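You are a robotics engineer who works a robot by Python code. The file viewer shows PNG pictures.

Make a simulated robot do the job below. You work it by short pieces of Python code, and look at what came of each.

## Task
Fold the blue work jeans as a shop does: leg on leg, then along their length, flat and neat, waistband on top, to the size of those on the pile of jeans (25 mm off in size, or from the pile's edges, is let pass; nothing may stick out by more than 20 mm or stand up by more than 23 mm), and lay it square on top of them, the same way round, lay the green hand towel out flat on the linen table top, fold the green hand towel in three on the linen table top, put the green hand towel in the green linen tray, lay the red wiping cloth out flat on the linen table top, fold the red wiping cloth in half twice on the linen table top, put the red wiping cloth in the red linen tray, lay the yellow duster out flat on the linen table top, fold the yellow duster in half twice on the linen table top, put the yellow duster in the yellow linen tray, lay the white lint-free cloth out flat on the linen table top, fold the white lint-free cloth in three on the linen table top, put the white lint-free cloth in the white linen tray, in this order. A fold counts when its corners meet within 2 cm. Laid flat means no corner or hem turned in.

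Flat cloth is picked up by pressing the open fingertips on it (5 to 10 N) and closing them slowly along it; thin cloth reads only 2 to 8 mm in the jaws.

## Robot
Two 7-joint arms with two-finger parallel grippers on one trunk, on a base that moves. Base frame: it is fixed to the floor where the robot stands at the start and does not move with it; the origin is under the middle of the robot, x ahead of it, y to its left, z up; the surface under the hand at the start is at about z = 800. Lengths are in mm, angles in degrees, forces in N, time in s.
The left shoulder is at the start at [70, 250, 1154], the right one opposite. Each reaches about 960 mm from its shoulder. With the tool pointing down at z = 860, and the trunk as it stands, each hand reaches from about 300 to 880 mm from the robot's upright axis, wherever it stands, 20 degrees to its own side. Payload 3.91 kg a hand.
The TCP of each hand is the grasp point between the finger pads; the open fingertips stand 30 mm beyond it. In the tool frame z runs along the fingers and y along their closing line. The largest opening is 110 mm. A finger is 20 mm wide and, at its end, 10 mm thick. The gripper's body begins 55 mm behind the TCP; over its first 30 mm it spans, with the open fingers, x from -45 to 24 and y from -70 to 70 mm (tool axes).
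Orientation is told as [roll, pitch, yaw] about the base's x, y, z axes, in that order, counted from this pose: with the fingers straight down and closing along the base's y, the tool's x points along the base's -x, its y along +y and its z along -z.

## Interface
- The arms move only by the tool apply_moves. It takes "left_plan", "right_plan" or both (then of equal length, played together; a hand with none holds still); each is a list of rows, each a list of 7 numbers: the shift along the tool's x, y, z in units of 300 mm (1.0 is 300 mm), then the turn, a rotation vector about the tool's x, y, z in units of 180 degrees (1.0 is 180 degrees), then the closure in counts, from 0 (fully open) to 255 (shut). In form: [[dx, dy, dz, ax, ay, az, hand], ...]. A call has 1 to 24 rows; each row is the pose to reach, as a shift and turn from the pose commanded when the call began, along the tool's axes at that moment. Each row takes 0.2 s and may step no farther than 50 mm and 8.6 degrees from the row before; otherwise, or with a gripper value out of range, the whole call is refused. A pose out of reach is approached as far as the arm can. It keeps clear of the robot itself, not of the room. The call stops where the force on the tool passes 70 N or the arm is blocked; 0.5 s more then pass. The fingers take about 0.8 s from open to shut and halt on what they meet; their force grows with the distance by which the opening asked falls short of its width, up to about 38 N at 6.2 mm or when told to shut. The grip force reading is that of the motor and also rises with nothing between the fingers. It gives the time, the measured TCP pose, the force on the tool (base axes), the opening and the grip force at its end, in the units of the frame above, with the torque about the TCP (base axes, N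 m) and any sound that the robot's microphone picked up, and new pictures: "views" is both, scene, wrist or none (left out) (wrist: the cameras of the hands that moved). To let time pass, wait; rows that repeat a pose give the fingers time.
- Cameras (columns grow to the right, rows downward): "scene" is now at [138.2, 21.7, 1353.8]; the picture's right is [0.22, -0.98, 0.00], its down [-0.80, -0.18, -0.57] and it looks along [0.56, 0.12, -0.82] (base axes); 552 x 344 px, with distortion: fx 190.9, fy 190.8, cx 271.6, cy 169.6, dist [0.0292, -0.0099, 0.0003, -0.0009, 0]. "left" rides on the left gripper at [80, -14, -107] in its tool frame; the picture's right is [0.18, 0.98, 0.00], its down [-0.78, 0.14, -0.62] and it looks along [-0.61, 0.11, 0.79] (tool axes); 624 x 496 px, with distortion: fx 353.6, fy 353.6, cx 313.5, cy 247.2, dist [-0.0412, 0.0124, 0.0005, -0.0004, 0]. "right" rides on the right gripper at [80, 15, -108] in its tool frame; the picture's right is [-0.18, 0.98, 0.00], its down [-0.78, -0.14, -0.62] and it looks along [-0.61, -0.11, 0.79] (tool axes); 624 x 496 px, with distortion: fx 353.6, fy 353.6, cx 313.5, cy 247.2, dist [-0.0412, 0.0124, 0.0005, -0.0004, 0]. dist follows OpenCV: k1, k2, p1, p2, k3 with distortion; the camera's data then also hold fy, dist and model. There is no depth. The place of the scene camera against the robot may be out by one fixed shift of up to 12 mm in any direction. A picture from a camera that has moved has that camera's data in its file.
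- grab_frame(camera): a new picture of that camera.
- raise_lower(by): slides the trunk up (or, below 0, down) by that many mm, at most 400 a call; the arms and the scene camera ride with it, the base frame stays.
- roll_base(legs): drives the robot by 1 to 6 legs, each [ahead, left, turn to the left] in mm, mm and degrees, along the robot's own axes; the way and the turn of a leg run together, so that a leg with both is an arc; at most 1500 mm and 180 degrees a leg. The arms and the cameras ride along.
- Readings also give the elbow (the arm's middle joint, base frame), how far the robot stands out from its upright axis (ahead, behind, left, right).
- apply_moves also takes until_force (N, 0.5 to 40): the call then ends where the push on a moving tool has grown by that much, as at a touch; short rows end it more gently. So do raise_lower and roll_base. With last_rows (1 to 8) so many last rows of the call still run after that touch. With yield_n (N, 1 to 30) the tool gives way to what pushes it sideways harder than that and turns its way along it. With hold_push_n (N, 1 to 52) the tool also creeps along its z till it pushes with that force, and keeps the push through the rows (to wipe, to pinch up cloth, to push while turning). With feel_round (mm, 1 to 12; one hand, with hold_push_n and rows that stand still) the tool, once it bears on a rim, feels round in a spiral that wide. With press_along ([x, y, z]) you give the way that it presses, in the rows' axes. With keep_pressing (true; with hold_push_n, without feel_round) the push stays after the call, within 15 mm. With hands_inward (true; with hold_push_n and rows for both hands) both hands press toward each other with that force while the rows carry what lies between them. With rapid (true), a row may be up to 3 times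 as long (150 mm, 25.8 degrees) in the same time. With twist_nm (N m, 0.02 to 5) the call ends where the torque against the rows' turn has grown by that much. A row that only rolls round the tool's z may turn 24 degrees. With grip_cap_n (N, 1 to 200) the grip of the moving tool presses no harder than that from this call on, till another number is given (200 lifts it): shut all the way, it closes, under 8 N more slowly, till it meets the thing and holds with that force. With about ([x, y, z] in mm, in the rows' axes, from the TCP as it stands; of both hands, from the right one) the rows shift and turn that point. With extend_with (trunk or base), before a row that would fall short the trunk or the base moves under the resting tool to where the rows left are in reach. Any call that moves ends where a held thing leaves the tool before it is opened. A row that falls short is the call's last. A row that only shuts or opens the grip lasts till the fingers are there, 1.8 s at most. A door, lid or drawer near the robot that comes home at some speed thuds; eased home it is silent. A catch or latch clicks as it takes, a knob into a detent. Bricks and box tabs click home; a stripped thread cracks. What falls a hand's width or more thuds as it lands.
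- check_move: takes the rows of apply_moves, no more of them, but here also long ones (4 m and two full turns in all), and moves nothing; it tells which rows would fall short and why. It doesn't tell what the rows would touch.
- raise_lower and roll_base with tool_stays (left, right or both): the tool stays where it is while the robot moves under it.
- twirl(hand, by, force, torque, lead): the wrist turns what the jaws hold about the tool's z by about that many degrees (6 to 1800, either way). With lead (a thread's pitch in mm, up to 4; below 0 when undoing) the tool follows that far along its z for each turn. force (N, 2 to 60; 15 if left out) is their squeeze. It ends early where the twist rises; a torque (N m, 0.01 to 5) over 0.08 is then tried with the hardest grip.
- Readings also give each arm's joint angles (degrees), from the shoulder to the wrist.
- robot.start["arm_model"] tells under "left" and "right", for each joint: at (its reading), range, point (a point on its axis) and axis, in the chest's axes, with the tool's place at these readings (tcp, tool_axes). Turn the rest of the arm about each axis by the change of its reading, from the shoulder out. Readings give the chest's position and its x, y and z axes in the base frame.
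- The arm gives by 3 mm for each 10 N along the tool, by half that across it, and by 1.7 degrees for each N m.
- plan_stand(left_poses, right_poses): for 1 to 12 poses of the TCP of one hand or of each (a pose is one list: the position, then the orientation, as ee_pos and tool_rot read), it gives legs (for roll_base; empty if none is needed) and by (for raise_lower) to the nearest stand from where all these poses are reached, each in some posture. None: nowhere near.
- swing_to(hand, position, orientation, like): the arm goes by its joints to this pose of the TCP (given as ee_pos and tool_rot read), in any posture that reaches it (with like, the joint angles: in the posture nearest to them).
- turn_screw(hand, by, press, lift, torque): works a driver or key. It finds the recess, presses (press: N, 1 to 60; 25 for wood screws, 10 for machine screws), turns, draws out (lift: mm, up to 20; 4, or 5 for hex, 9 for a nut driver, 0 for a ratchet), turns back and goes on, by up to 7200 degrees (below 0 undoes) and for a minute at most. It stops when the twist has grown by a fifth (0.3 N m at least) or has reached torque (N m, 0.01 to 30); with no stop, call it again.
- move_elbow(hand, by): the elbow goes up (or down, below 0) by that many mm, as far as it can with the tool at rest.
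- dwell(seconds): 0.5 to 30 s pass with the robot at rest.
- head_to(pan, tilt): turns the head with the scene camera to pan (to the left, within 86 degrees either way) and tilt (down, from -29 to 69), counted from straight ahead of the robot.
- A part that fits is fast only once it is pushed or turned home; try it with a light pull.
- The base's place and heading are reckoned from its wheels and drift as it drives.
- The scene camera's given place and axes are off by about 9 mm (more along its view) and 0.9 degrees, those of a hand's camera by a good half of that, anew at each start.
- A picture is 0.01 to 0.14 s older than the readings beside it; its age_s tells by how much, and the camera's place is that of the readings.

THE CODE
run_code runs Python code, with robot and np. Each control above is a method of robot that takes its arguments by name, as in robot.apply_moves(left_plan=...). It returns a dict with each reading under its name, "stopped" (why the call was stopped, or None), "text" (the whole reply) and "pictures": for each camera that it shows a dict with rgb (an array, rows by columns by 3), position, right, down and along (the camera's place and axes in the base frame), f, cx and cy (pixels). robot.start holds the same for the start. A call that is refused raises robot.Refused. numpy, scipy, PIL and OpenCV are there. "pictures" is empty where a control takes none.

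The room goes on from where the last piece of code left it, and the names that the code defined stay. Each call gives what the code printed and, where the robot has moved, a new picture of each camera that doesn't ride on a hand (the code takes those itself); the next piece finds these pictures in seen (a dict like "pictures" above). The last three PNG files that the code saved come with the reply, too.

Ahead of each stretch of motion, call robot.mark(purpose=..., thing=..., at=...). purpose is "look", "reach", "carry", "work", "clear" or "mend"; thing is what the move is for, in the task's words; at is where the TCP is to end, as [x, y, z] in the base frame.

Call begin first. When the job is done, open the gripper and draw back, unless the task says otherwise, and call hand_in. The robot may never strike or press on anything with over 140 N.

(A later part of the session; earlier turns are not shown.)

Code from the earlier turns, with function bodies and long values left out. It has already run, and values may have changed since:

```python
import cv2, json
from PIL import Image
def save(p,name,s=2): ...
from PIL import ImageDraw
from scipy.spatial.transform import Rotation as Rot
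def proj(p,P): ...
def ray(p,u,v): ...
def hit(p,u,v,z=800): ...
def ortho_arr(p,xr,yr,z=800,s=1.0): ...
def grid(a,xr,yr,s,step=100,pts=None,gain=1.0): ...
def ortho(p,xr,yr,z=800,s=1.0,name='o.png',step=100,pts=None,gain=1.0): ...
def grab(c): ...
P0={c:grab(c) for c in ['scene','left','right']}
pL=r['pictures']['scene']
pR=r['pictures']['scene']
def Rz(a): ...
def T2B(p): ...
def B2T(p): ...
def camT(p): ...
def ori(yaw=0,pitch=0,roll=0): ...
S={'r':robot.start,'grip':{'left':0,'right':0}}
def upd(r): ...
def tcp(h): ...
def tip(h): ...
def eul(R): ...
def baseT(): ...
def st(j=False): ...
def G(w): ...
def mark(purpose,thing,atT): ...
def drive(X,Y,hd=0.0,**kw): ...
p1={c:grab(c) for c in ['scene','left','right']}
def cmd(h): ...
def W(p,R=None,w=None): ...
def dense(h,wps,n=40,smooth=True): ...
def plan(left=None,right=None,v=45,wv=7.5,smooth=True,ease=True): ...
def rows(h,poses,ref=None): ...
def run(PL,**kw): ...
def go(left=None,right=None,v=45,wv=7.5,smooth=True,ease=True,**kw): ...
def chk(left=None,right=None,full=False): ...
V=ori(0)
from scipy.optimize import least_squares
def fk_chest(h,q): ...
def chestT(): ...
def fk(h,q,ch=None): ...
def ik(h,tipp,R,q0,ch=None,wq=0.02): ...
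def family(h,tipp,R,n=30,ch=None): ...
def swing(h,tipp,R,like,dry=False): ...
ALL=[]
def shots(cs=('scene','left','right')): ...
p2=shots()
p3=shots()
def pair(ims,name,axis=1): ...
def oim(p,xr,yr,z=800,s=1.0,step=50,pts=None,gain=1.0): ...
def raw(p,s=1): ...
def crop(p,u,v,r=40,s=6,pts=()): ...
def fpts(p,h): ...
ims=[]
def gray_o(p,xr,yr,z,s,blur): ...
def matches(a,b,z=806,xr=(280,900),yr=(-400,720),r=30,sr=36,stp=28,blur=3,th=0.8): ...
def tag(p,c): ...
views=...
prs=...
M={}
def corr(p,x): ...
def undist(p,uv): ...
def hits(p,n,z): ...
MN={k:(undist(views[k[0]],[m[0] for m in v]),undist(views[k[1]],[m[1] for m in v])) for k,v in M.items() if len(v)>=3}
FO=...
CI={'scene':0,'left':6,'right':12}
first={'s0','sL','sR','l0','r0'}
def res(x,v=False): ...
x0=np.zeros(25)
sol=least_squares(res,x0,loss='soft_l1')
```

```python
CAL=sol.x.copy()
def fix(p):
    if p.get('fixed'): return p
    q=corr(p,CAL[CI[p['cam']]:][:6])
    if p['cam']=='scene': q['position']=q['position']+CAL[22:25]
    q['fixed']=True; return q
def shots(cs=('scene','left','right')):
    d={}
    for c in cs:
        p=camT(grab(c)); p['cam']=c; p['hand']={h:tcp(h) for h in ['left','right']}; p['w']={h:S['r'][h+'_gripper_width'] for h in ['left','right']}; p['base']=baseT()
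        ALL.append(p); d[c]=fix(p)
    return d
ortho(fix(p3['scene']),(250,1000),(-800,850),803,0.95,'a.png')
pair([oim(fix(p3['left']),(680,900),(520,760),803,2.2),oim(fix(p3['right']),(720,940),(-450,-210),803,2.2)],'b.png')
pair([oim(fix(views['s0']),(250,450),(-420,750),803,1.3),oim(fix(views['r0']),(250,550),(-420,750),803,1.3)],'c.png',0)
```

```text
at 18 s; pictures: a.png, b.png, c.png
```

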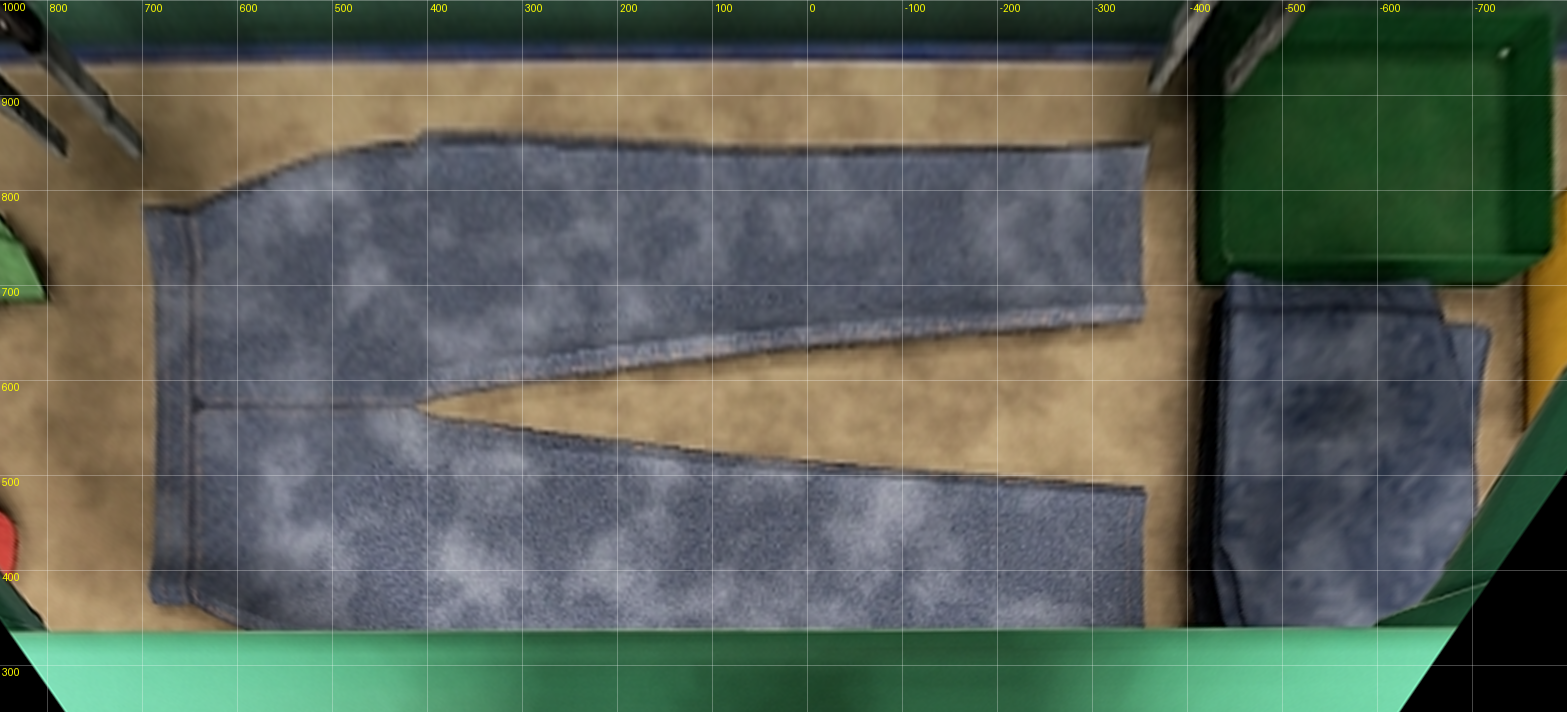

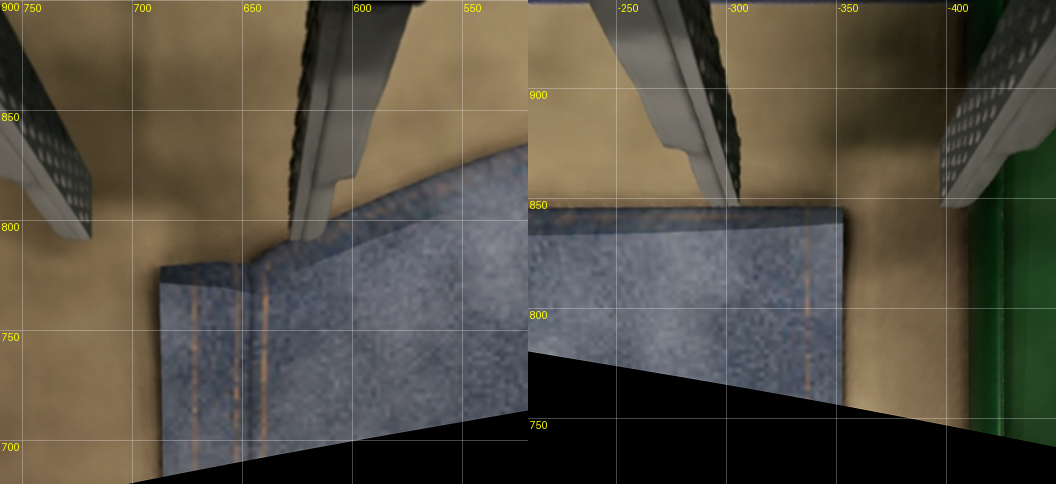

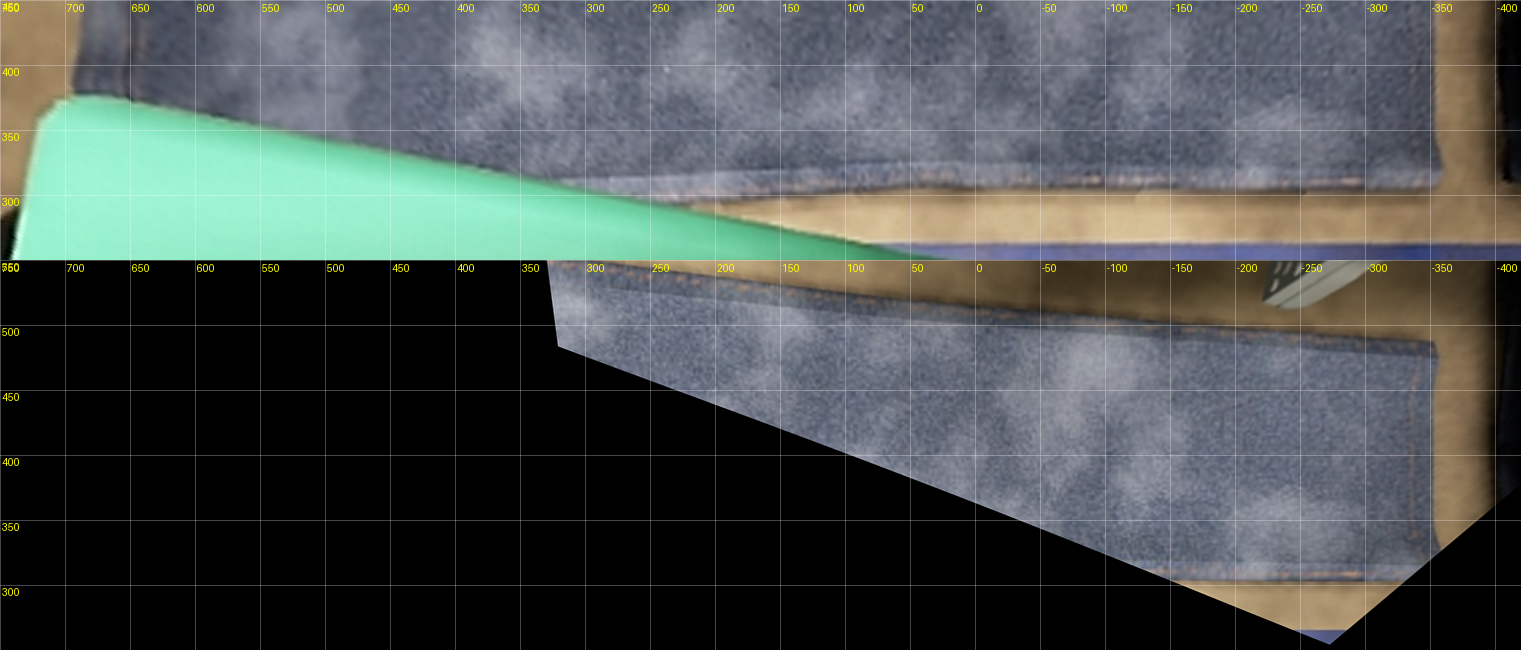

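```python
def pinch(sides,w0,F=7,n=8,still=3,wend=0):
    "sides: hand -> unit direction (table frame) in which the TCP slides while shutting (toward the finger that stays), or None"
    PL={}
    for h,d in sides.items():
        p,R=cmd(h); w=w0[h] if isinstance(w0,dict) else w0; L=[]
        for i in range(still): L.append((p,R,G(w)))
        for i in range(1,n+1):
            wi=w+(wend-w)*i/n
            s=np.zeros(3) if d is None else np.array(d,float)*(w-max(wi,6))/2
            L.append((p+s,R,G(wi)))
        L.append(L[-1]); PL[h]=L
    return run(PL,hold_push_n=F)
mark('reach','blue work jeans, far waist corner and far hem corner',[766,640,830])
go(left=[W([766,653,830],V,50),W([766,653,808])],right=[W([832,-318,830],V,50),W([832,-318,808])],v=25); st()
r=pinch({'left':[0,-1,0],'right':[0,1,0]},50); st()
p4=shots(); pair([raw(p4['left']),raw(p4['right'])],'a.png')
```

```text
L tip [766.6 653.4 808. ] ypr [0.3 0.1 0. ] F [0.6 0.5 0. ] w 50.1 gf 0.1 
R tip [ 832.4 -317.3  807.9] ypr [ 0.3 -0.2  0. ] F [-0.2  0.   0.1] w 49.7 gf 0.1 
["left joints allow a turn about the tool's z of: [170.0, -180.0]", "right joints allow a turn about the tool's z of: [150.0, -180.0]"]
L tip [766.2 630.6 803.1] ypr [ 0.2 -0.2  0. ] F [-0.6  1.   7.7] w 9.0 gf 38.2 
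R tip [ 833.5 -295.9  802.9] ypr [ 0.4 -0.4 -0.5] F [-0.1 -1.5  8.1] w 6.7 gf 31.8 
["left joints allow a turn about the tool's z of: [170.0, -170.0]", "right joints allow a turn about the tool's z of: [150.0, -180.0]"]
at 22 s; pictures: scene, a.png
```

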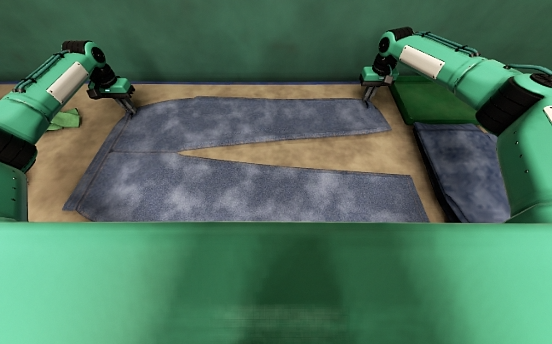

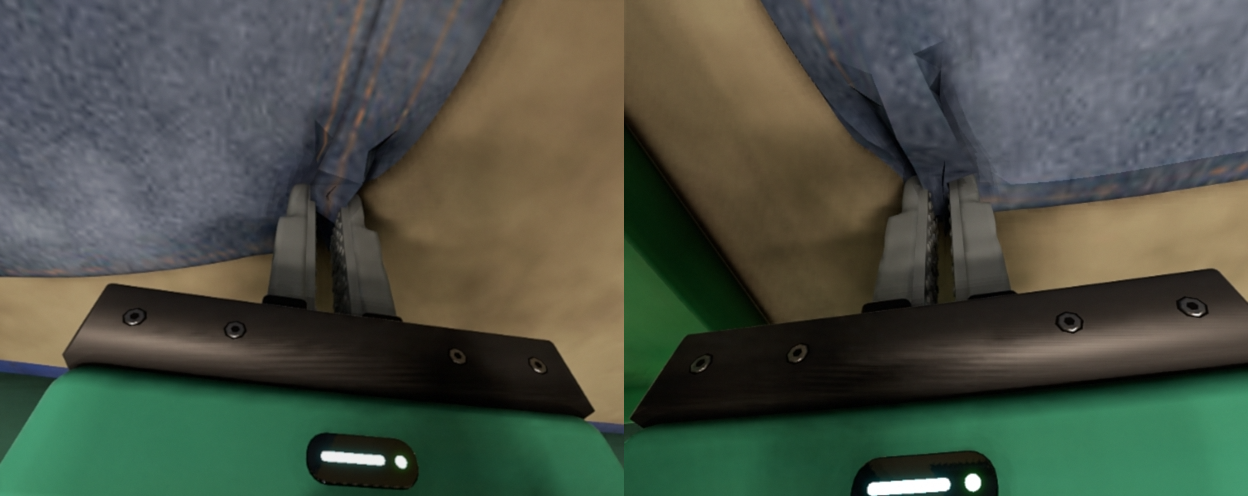

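```python
L0=tip('left'); R0t=tip('right'); D0=np.linalg.norm(L0-R0t); print(D0)
def keepD(l,r,D):
    r=np.array(r,float); l=np.array(l,float); r[1]=l[1]-np.sqrt(D**2-(r[0]-l[0])**2-(r[2]-l[2])**2); return r
Lw=[(760,630,835),(735,630,895),(680,630,950),(600,630,978)]
Rw=[(828,0,835),(800,0,900),(725,0,960),(615,0,980)]
pit=[0,-3,-10,-20]; ex=[2,5,7,7]
lw=[W(l,ori(0,p)) for l,p in zip(Lw,pit)]; rw=[W(keepD(l,r,D0+e),ori(0,p)) for l,r,p,e in zip(Lw,Rw,pit,ex)]
Lw2=[(520,630,972),(440,630,925),(392,630,860),(380,630,815)]
Rw2=[(490,0,972),(390,0,930),(325,0,862),(312,0,815)]
pit2=[-28,-36,-43,-45]
lw2=[W(l,ori(0,p)) for l,p in zip(Lw2,pit2)]; rw2=[W(keepD(l,r,D0+7),ori(0,p)) for l,r,p in zip(Lw2,Rw2,pit2)]
chk(lw+lw2,rw+rw2)
mark('work','blue work jeans, leg on leg',[380,630,835])
go(lw,rw,v=35); st(True)
p5=shots(); pair([raw(p5['left']),raw(p5['right'])],'a.png'); save(p5['scene'],'b.png',2)
```

```text
928.9422024456152
17 rows; right hand would fall short: row 11, 12, 13, 14, 15, 16, 17 (row 11: joint 4 at its end (1 is at the shoulder); short by 18.0 mm and 1.0 degrees; the last pose is in reach with the trunk moved by 100.0 mm; with extend_with the robot looks for a place from which the rows are in reach)
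L tip [599.8 629.8 976.9] ypr [  0.  -19.8  -0.4] F [ 0.9 -3.1 -1.1] w 9.1 gf 37.8 [ 56  89 -51 107  85 -76  18]
R tip [ 615.1 -304.7  978.7] ypr [ -0.4 -19.7   0.8] F [ 0.   3.3 -1. ] w 6.5 gf 30.8 [ 87  75 -81 120  79 -81  47]
["left joints allow a turn about the tool's z of: [190.0, -150.0]", "right joints allow a turn about the tool's z of: [120.0, -220.0]"]
at 26 s; pictures: scene, a.png, b.png
```

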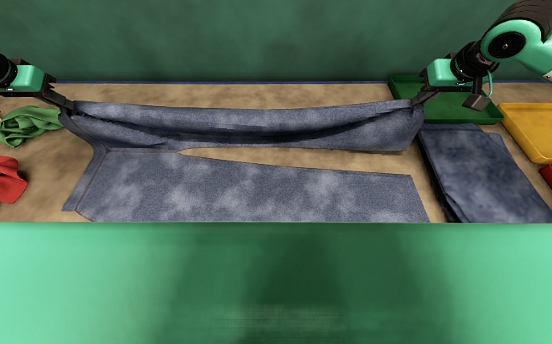

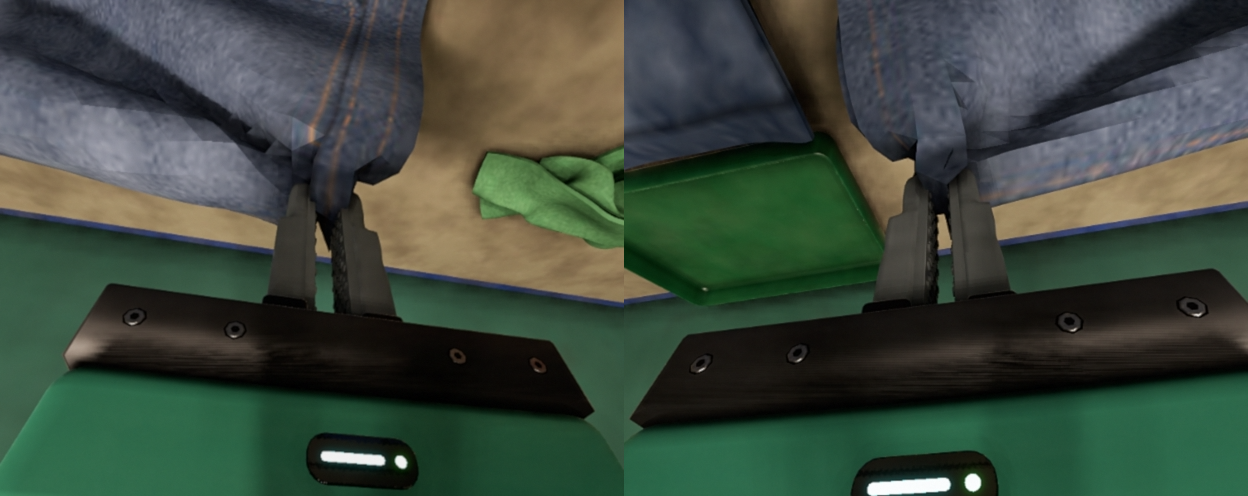

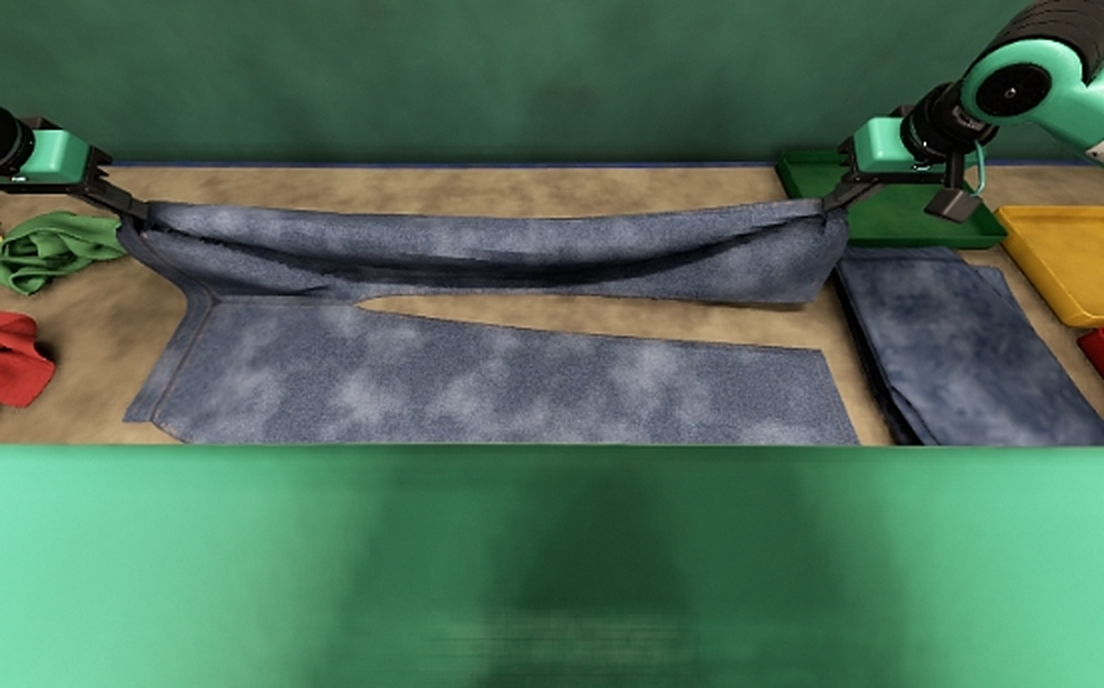

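```python
r=drive(-20,71,0); print(baseT()); st(True)
def second(pe):
    Lw2=[(450,630,935),(398,630,870),(380,630,815)]
    Rw2=[(410,0,945),(335,0,875),(311,0,815)]
    pit2=[-26,-30,pe]
    lw2=[W(l,ori(0,p)) for l,p in zip(Lw2,[-30,-40,-45])]; rw2=[W(keepD(l,r,D0+11),ori(0,p)) for l,r,p in zip(Lw2,Rw2,pit2)]
    return lw2,rw2
chk(*second(-35)); chk(*second(-30))
```

```text
(array([-21.242857  ,  73.09631336]), 0.0, array([ -17.19634642,   71.9022647 , 1154.3       ]), np.float64(0.04587778085172464))
L tip [509.5 627.9 977.5] ypr [ -0.1 -19.9  -0.4] F [ 0.1 -3.4 -0.5] w 9.1 gf 37.5 [ 56  89 -51 107  85 -76  18]
R tip [ 522.2 -306.3  981.1] ypr [ -0.7 -19.9   0.8] F [ 0.   2.8 -2.4] w 6.5 gf 30.4 [ 87  75 -81 121  79 -81  46]
8 rows; right hand would fall short: row 4, 5, 6, 7, 8 (row 4: joint 4 at its end (1 is at the shoulder); short by 5.0 mm and 0.0 degrees; the last pose is in reach with the trunk moved by 50.0 mm; with extend_with the robot looks for a place from which the rows are in reach)
8 rows; right hand would fall short: row 4, 5, 6, 7, 8 (row 4: joint 4 at its end (1 is at the shoulder); short by 5.0 mm and 0.0 degrees; the last pose is in reach with the trunk moved by 50.0 mm; with extend_with the robot looks for a place from which the rows are in reach)
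at 29 s; pictures: scene
```

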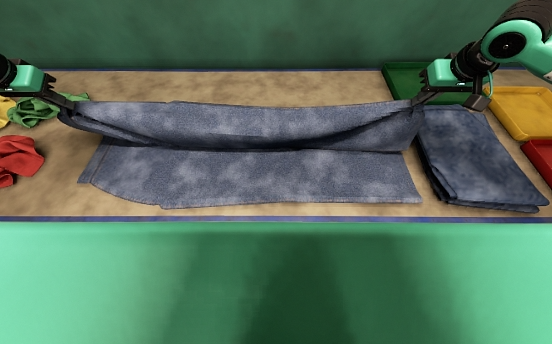

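```python
p6=shots()
r=upd(robot.raise_lower(by=90,tool_stays='both')); st()
chk(*second(-40))
ortho(p6['scene'],(230,800),(-750,-350),845,1.8,'c.png',step=50,gain=1.6)
```

```text
L tip [510.7 626.7 977.9] ypr [ -0.3 -19.8  -0.7] F [-0.  -2.2 -2.1] w 9.1 gf 37.8 
R tip [ 522.5 -305.5  980.9] ypr [ -0.5 -19.7   1.1] F [-0.7  3.4 -1.9] w 6.4 gf 30.6 
8 rows; every row is in reach
at 33 s; pictures: scene, c.png
```

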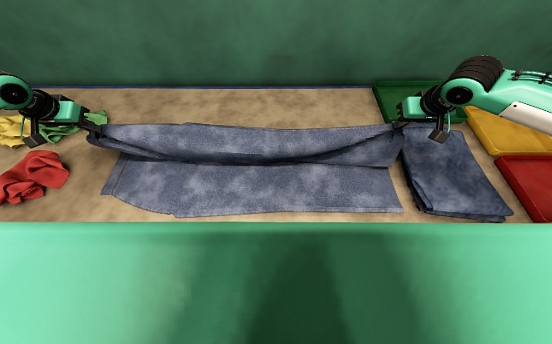

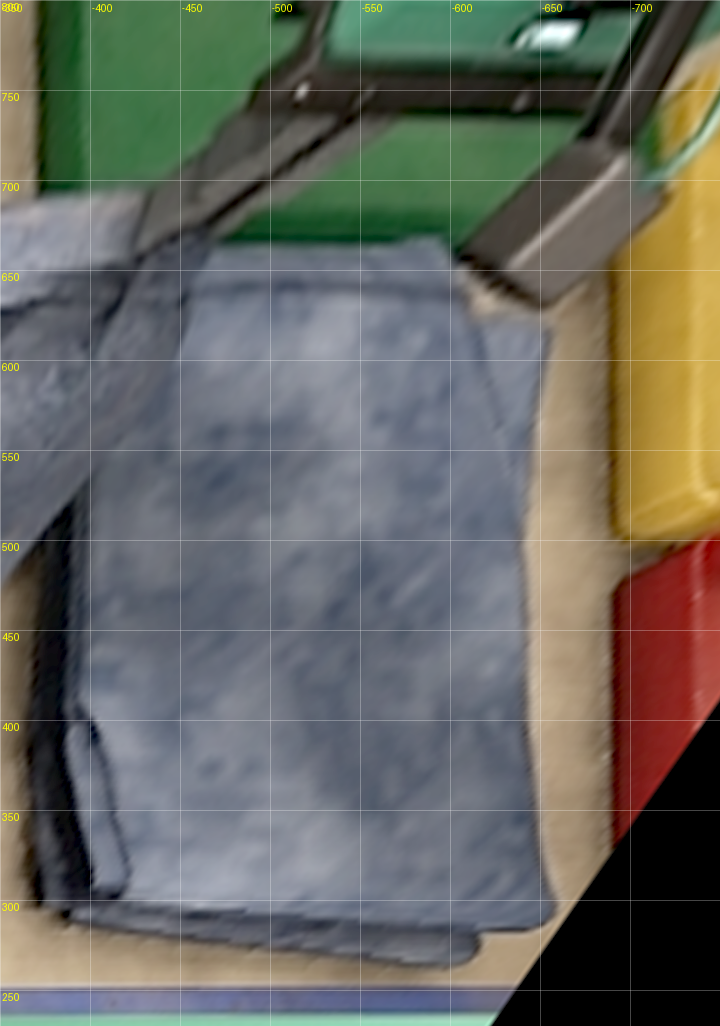

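```python
p7=shots(('scene',))
go(*second(-40),v=30); st(True)
p8=shots(); pair([raw(p8['left']),raw(p8['right'])],'a.png'); ortho(p8['scene'],(230,750),(-450,800),808,1.2,'b.png')
```

```text
L tip [381.7 631.  819.7] ypr [  0.3 -45.4  -0. ] F [ 0.  -3.1  7. ] w 9.1 gf 37.4 [  76  101 -127  116  -21  -17  104]
R tip [ 311.9 -306.6  817.4] ypr [ -0.1 -40.6   0.2] F [1.4 4.2 3.8] w 6.1 gf 30.9 [  46   88 -111  139  -21  -52  104]
["left joints allow a turn about the tool's z of: [300.0, -100.0]", "right joints allow a turn about the tool's z of: [60.0, -270.0]"]
at 36 s; pictures: scene, a.png, b.png
```

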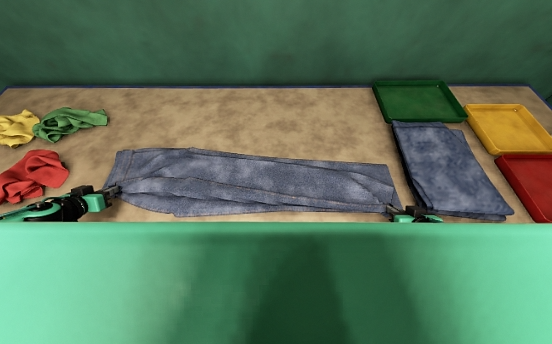

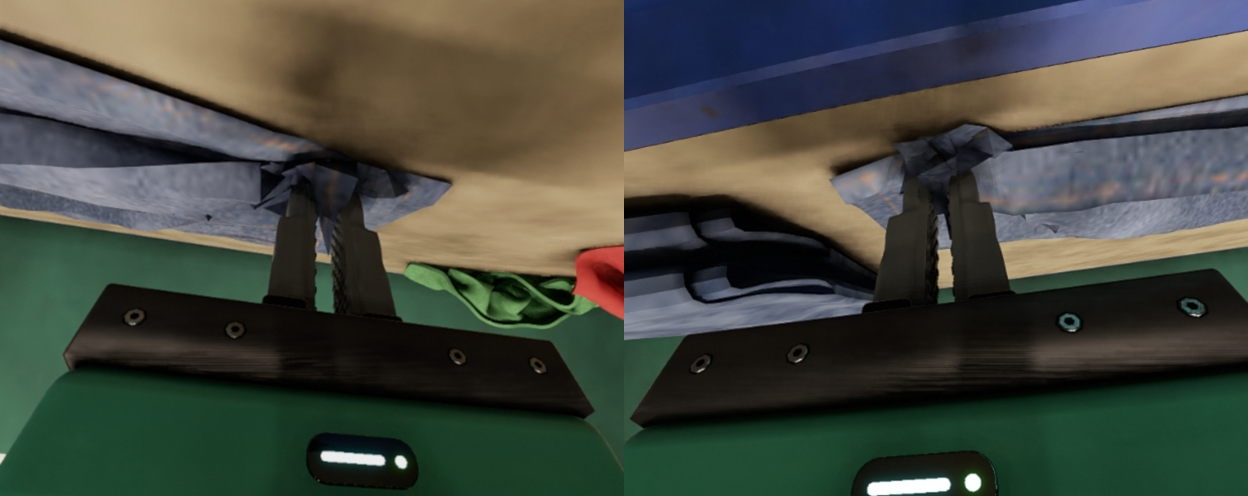

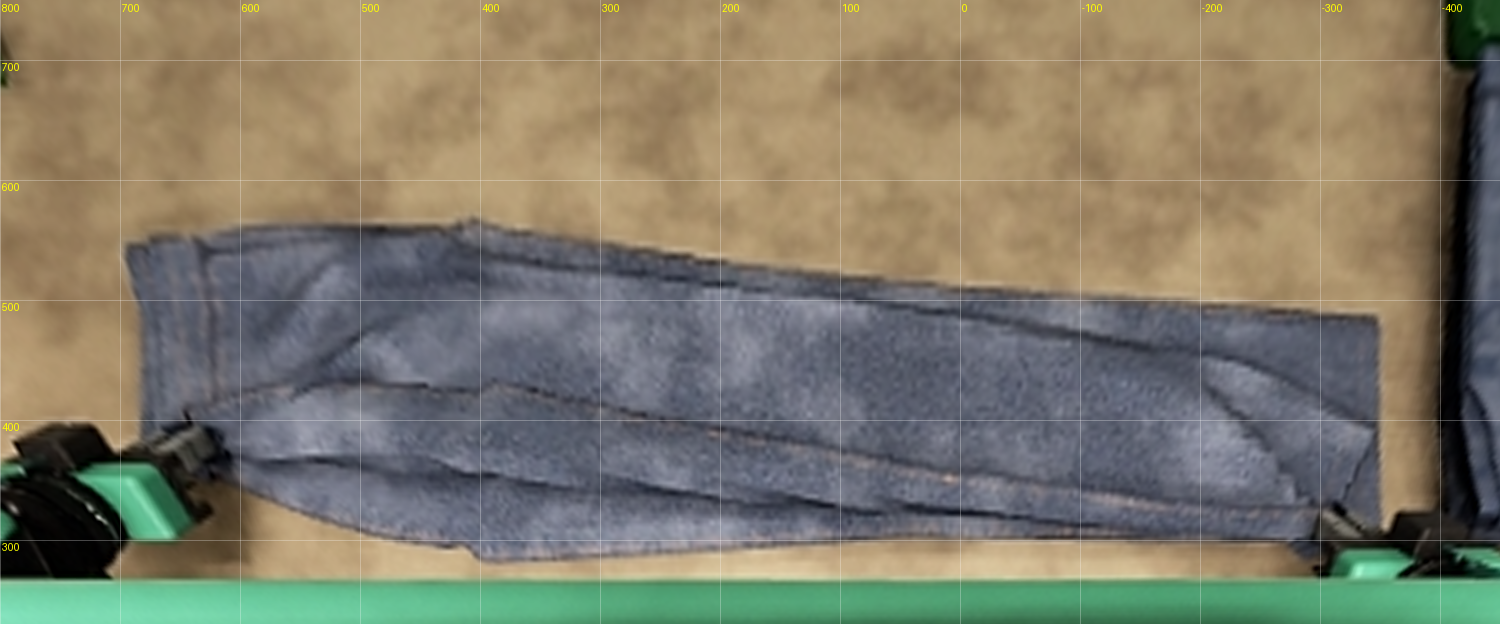

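```python
mark('clear','blue work jeans',[400,560,960])
l=tip('left'); r_=tip('right')
go(left=[W(l+[-2,8,0],None,25),W(l+[-5,20,1],None,50)],right=[W(r_+[-2,-6,0],None,25),W(r_+[-5,-16,1],None,50)],v=12,ease=False)
go(left=[W(l+[-25,20,25],ori(0,-42)),W([370,520,930],ori(0,0))],right=[W(r_+[-25,-16,25],ori(0,-38)),W([350,-300,930],ori(0,0))]); st(True)
p9=shots(); pair([oim(p9['left'],(250,600),(300,750),808,1.7),oim(p9['right'],(250,600),(-500,-50),808,1.7)],'a.png'); ortho(p9['scene'],(230,750),(-450,800),808,1.2,'b.png')
```

```text
SHORT left [-33.03526103 130.25103975 -80.1       ]
SHORT right [-78.57963472 -24.75613206 -80.8       ]
L tip [355.2 650.3 856.1] ypr [  0.1 -37.5   0.1] F [-0.5  0.8  0.6] w 49.9 gf 0.0 [ 46 106 -96 119  12 -13  76]
R tip [ 288.2 -324.8  854.4] ypr [  0.3 -34.1  -0.2] F [0.3 0.4 0.1] w 50.2 gf 0.1 [  53   98 -113  144   -6  -46   90]
['right hand out of reach, approached as far as the arm can: row 2 (row 2: joint 4 at its end (1 is at the shoulder); short by 3.0 mm and 0.0 degrees)', "left joints allow a turn about the tool's z of: [360.0, -180.0]", "right joints allow a turn about the tool's z of: [90.0, -270.0]"]
at 38 s; pictures: scene, a.png, b.png
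```

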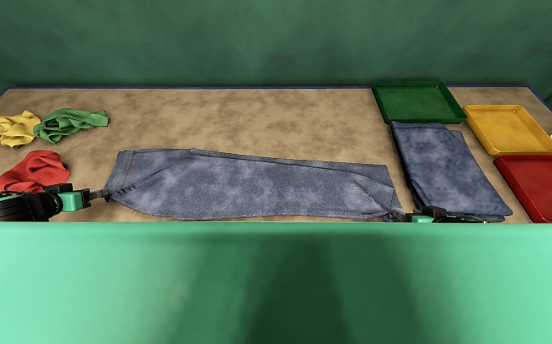

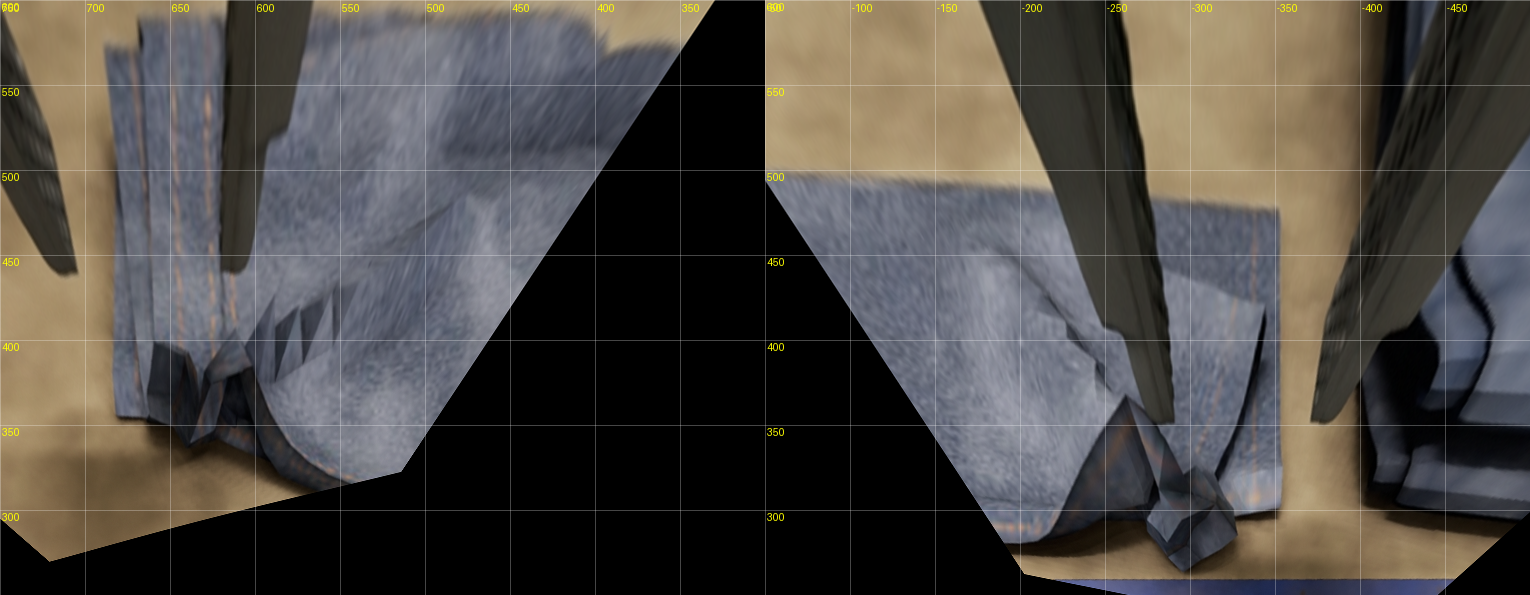

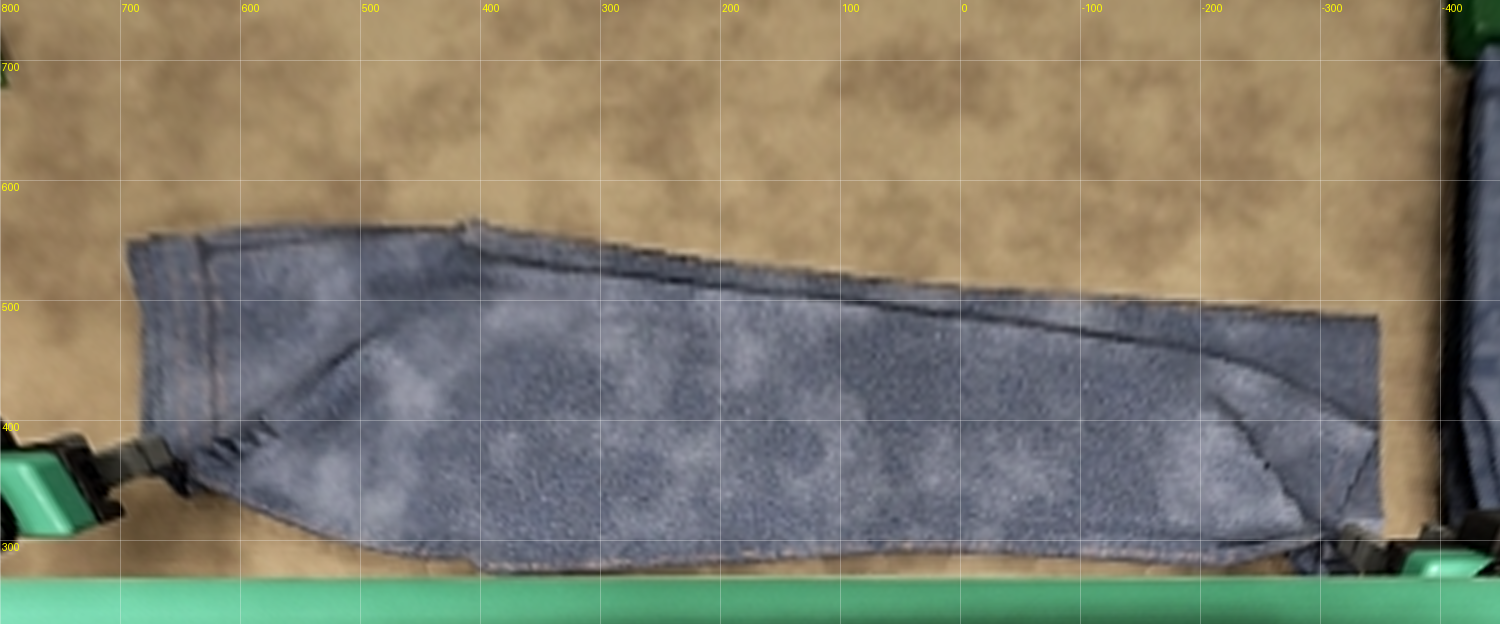

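```python
a=dict(left=[W([365,650,880],ori(0,-25)),W([385,645,905],ori(0,0))],right=[W([320,-320,875],ori(0,-22)),W([360,-310,905],ori(0,0))])
chk(**a)
mark('mend','blue work jeans, crumpled hem and waist corners',[360,-310,935])
go(**a); st(True)
p10=shots(); pair([raw(p10['left'],1.3).rotate(180),raw(p10['right'],1.3).rotate(180)],'c.png');pair([oim(p10['left'],(260,560),(500,780),810,2.6),oim(p10['right'],(240,540),(-400,-120),810,2.6)],'a.png'); ortho(p10['scene'],(230,750),(-450,800),808,1.2,'b.png')
```

```text
6 rows; every row is in reach
L tip [385.5 644.4 906. ] ypr [ 0.1  0.  -0.2] F [-0.2 -0.2 -0.9] w 49.9 gf 0.0 [-10 104 -22 109  95 -56  16]
R tip [ 360.7 -308.9  906.2] ypr [-0.2  0.   0.1] F [-0.2  0.9 -0.6] w 50.2 gf 0.1 [ 67  83 -88 131  74 -76  50]
["left joints allow a turn about the tool's z of: [180.0, -200.0]", "right joints allow a turn about the tool's z of: [120.0, -220.0]"]
at 41 s; pictures: scene, c.png, a.png, b.png
```

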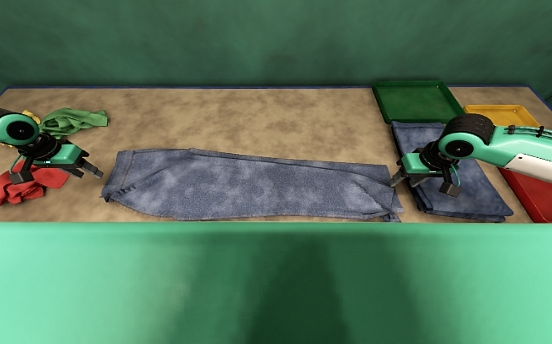

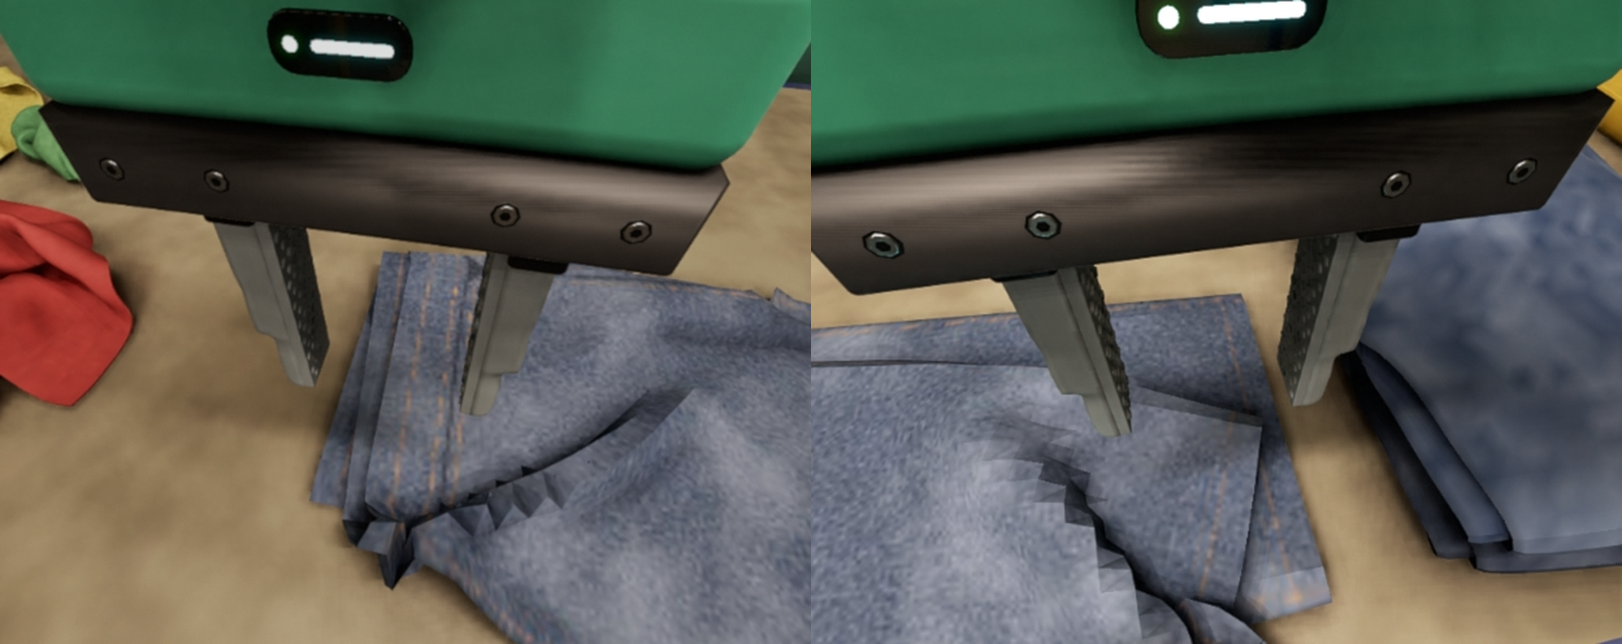

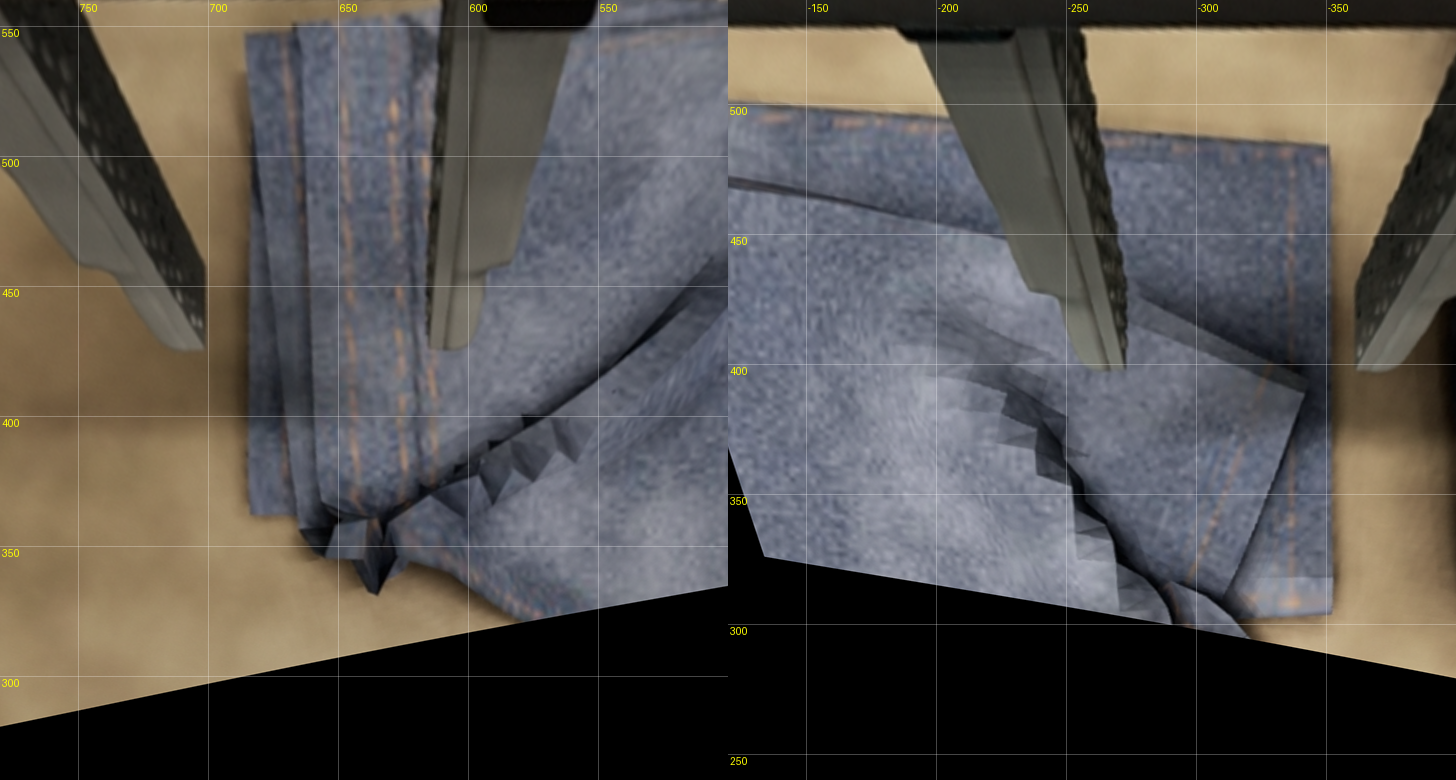

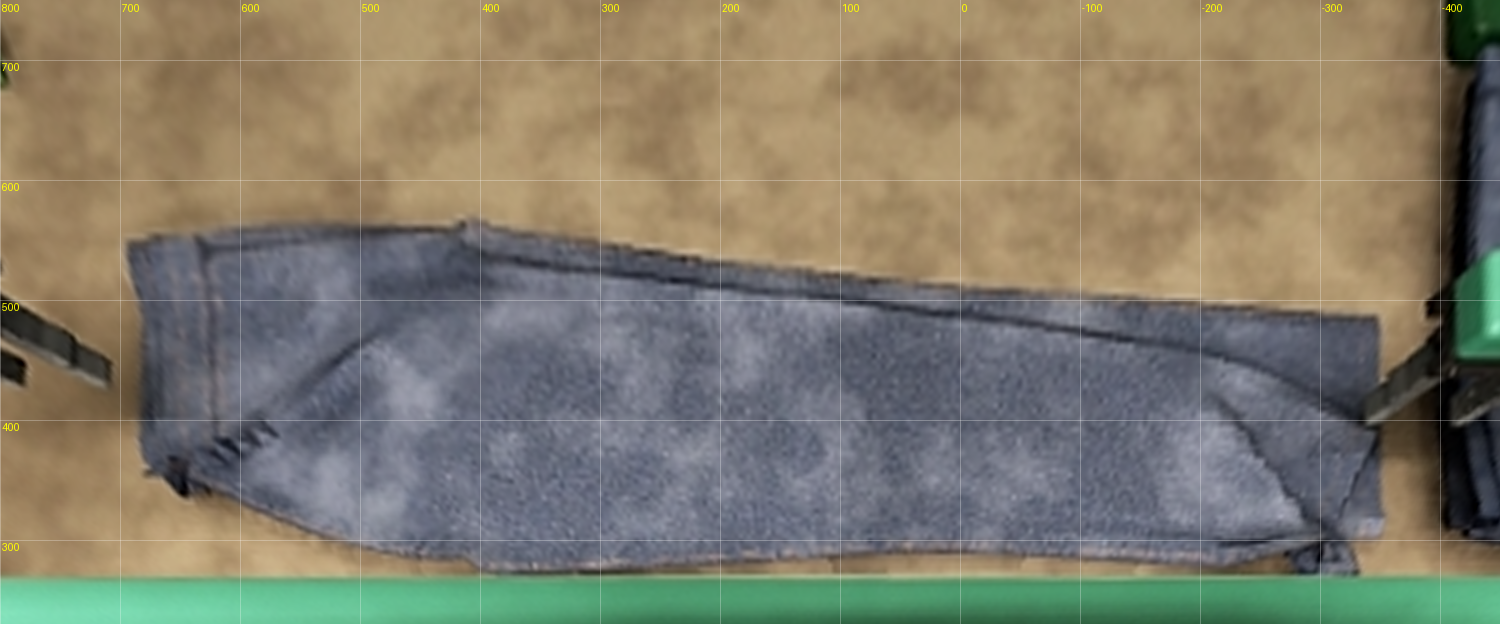

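```python
def stroke(paths,F=3,still=3,v=8,**kw):
    PL=plan(paths.get('left'),paths.get('right'),v=v,wv=4,ease=False)
    for h in PL:
        p,R=cmd(h); PL[h]=[(p,R,S['grip'][h])]*still+PL[h]
    return run(PL,hold_push_n=F,**kw)
def at(h,dx=0,dy=0,dz=0):
    p,R=cmd(h); return p+30*R[:,2]+[dx,dy,dz]
go(left=[W([382,641,850],V,6),W([382,641,822],V,6)],right=[W([391,-313,850],ori(-29),18),W([391,-313,818])],v=30); st()
stroke({'left':[W(at('left',7,22))],'right':[W(at('right',24,-3),ori(-23))]},F=3,still=4,v=6); st()
p11=shots(); pair([oim(p11['left'],(330,560),(550,780),810,3),oim(p11['right'],(330,560),(-420,-190),810,3)],'a.png'); ortho(p11['scene'],(230,750),(-450,800),808,1.2,'b.png')
```

```text
L tip [382.9 642.5 821.5] ypr [0.  0.1 0.2] F [-0.3  0.2  0.2] w 5.8 gf 0.0 
R tip [ 391.1 -313.7  816.3] ypr [-28.9  -0.1   0.2] F [0.7 0.7 0.7] w 18.4 gf 0.0 
["left joints allow a turn about the tool's z of: [190.0, -190.0]", "right joints allow a turn about the tool's z of: [90.0, -250.0]"]
L tip [389.9 664.3 812.5] ypr [0.  0.1 0.2] F [-0.3 -1.   0.3] w 5.8 gf 0.7 
R tip [ 416.1 -316.7  808.3] ypr [-22.8   0.   -0.1] F [ 0.4 -0.2  0.4] w 18.4 gf 0.0 
["left joints allow a turn about the tool's z of: [180.0, -200.0]", "right joints allow a turn about the tool's z of: [100.0, -240.0]"]
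at 45 s; pictures: scene, a.png, b.png
```

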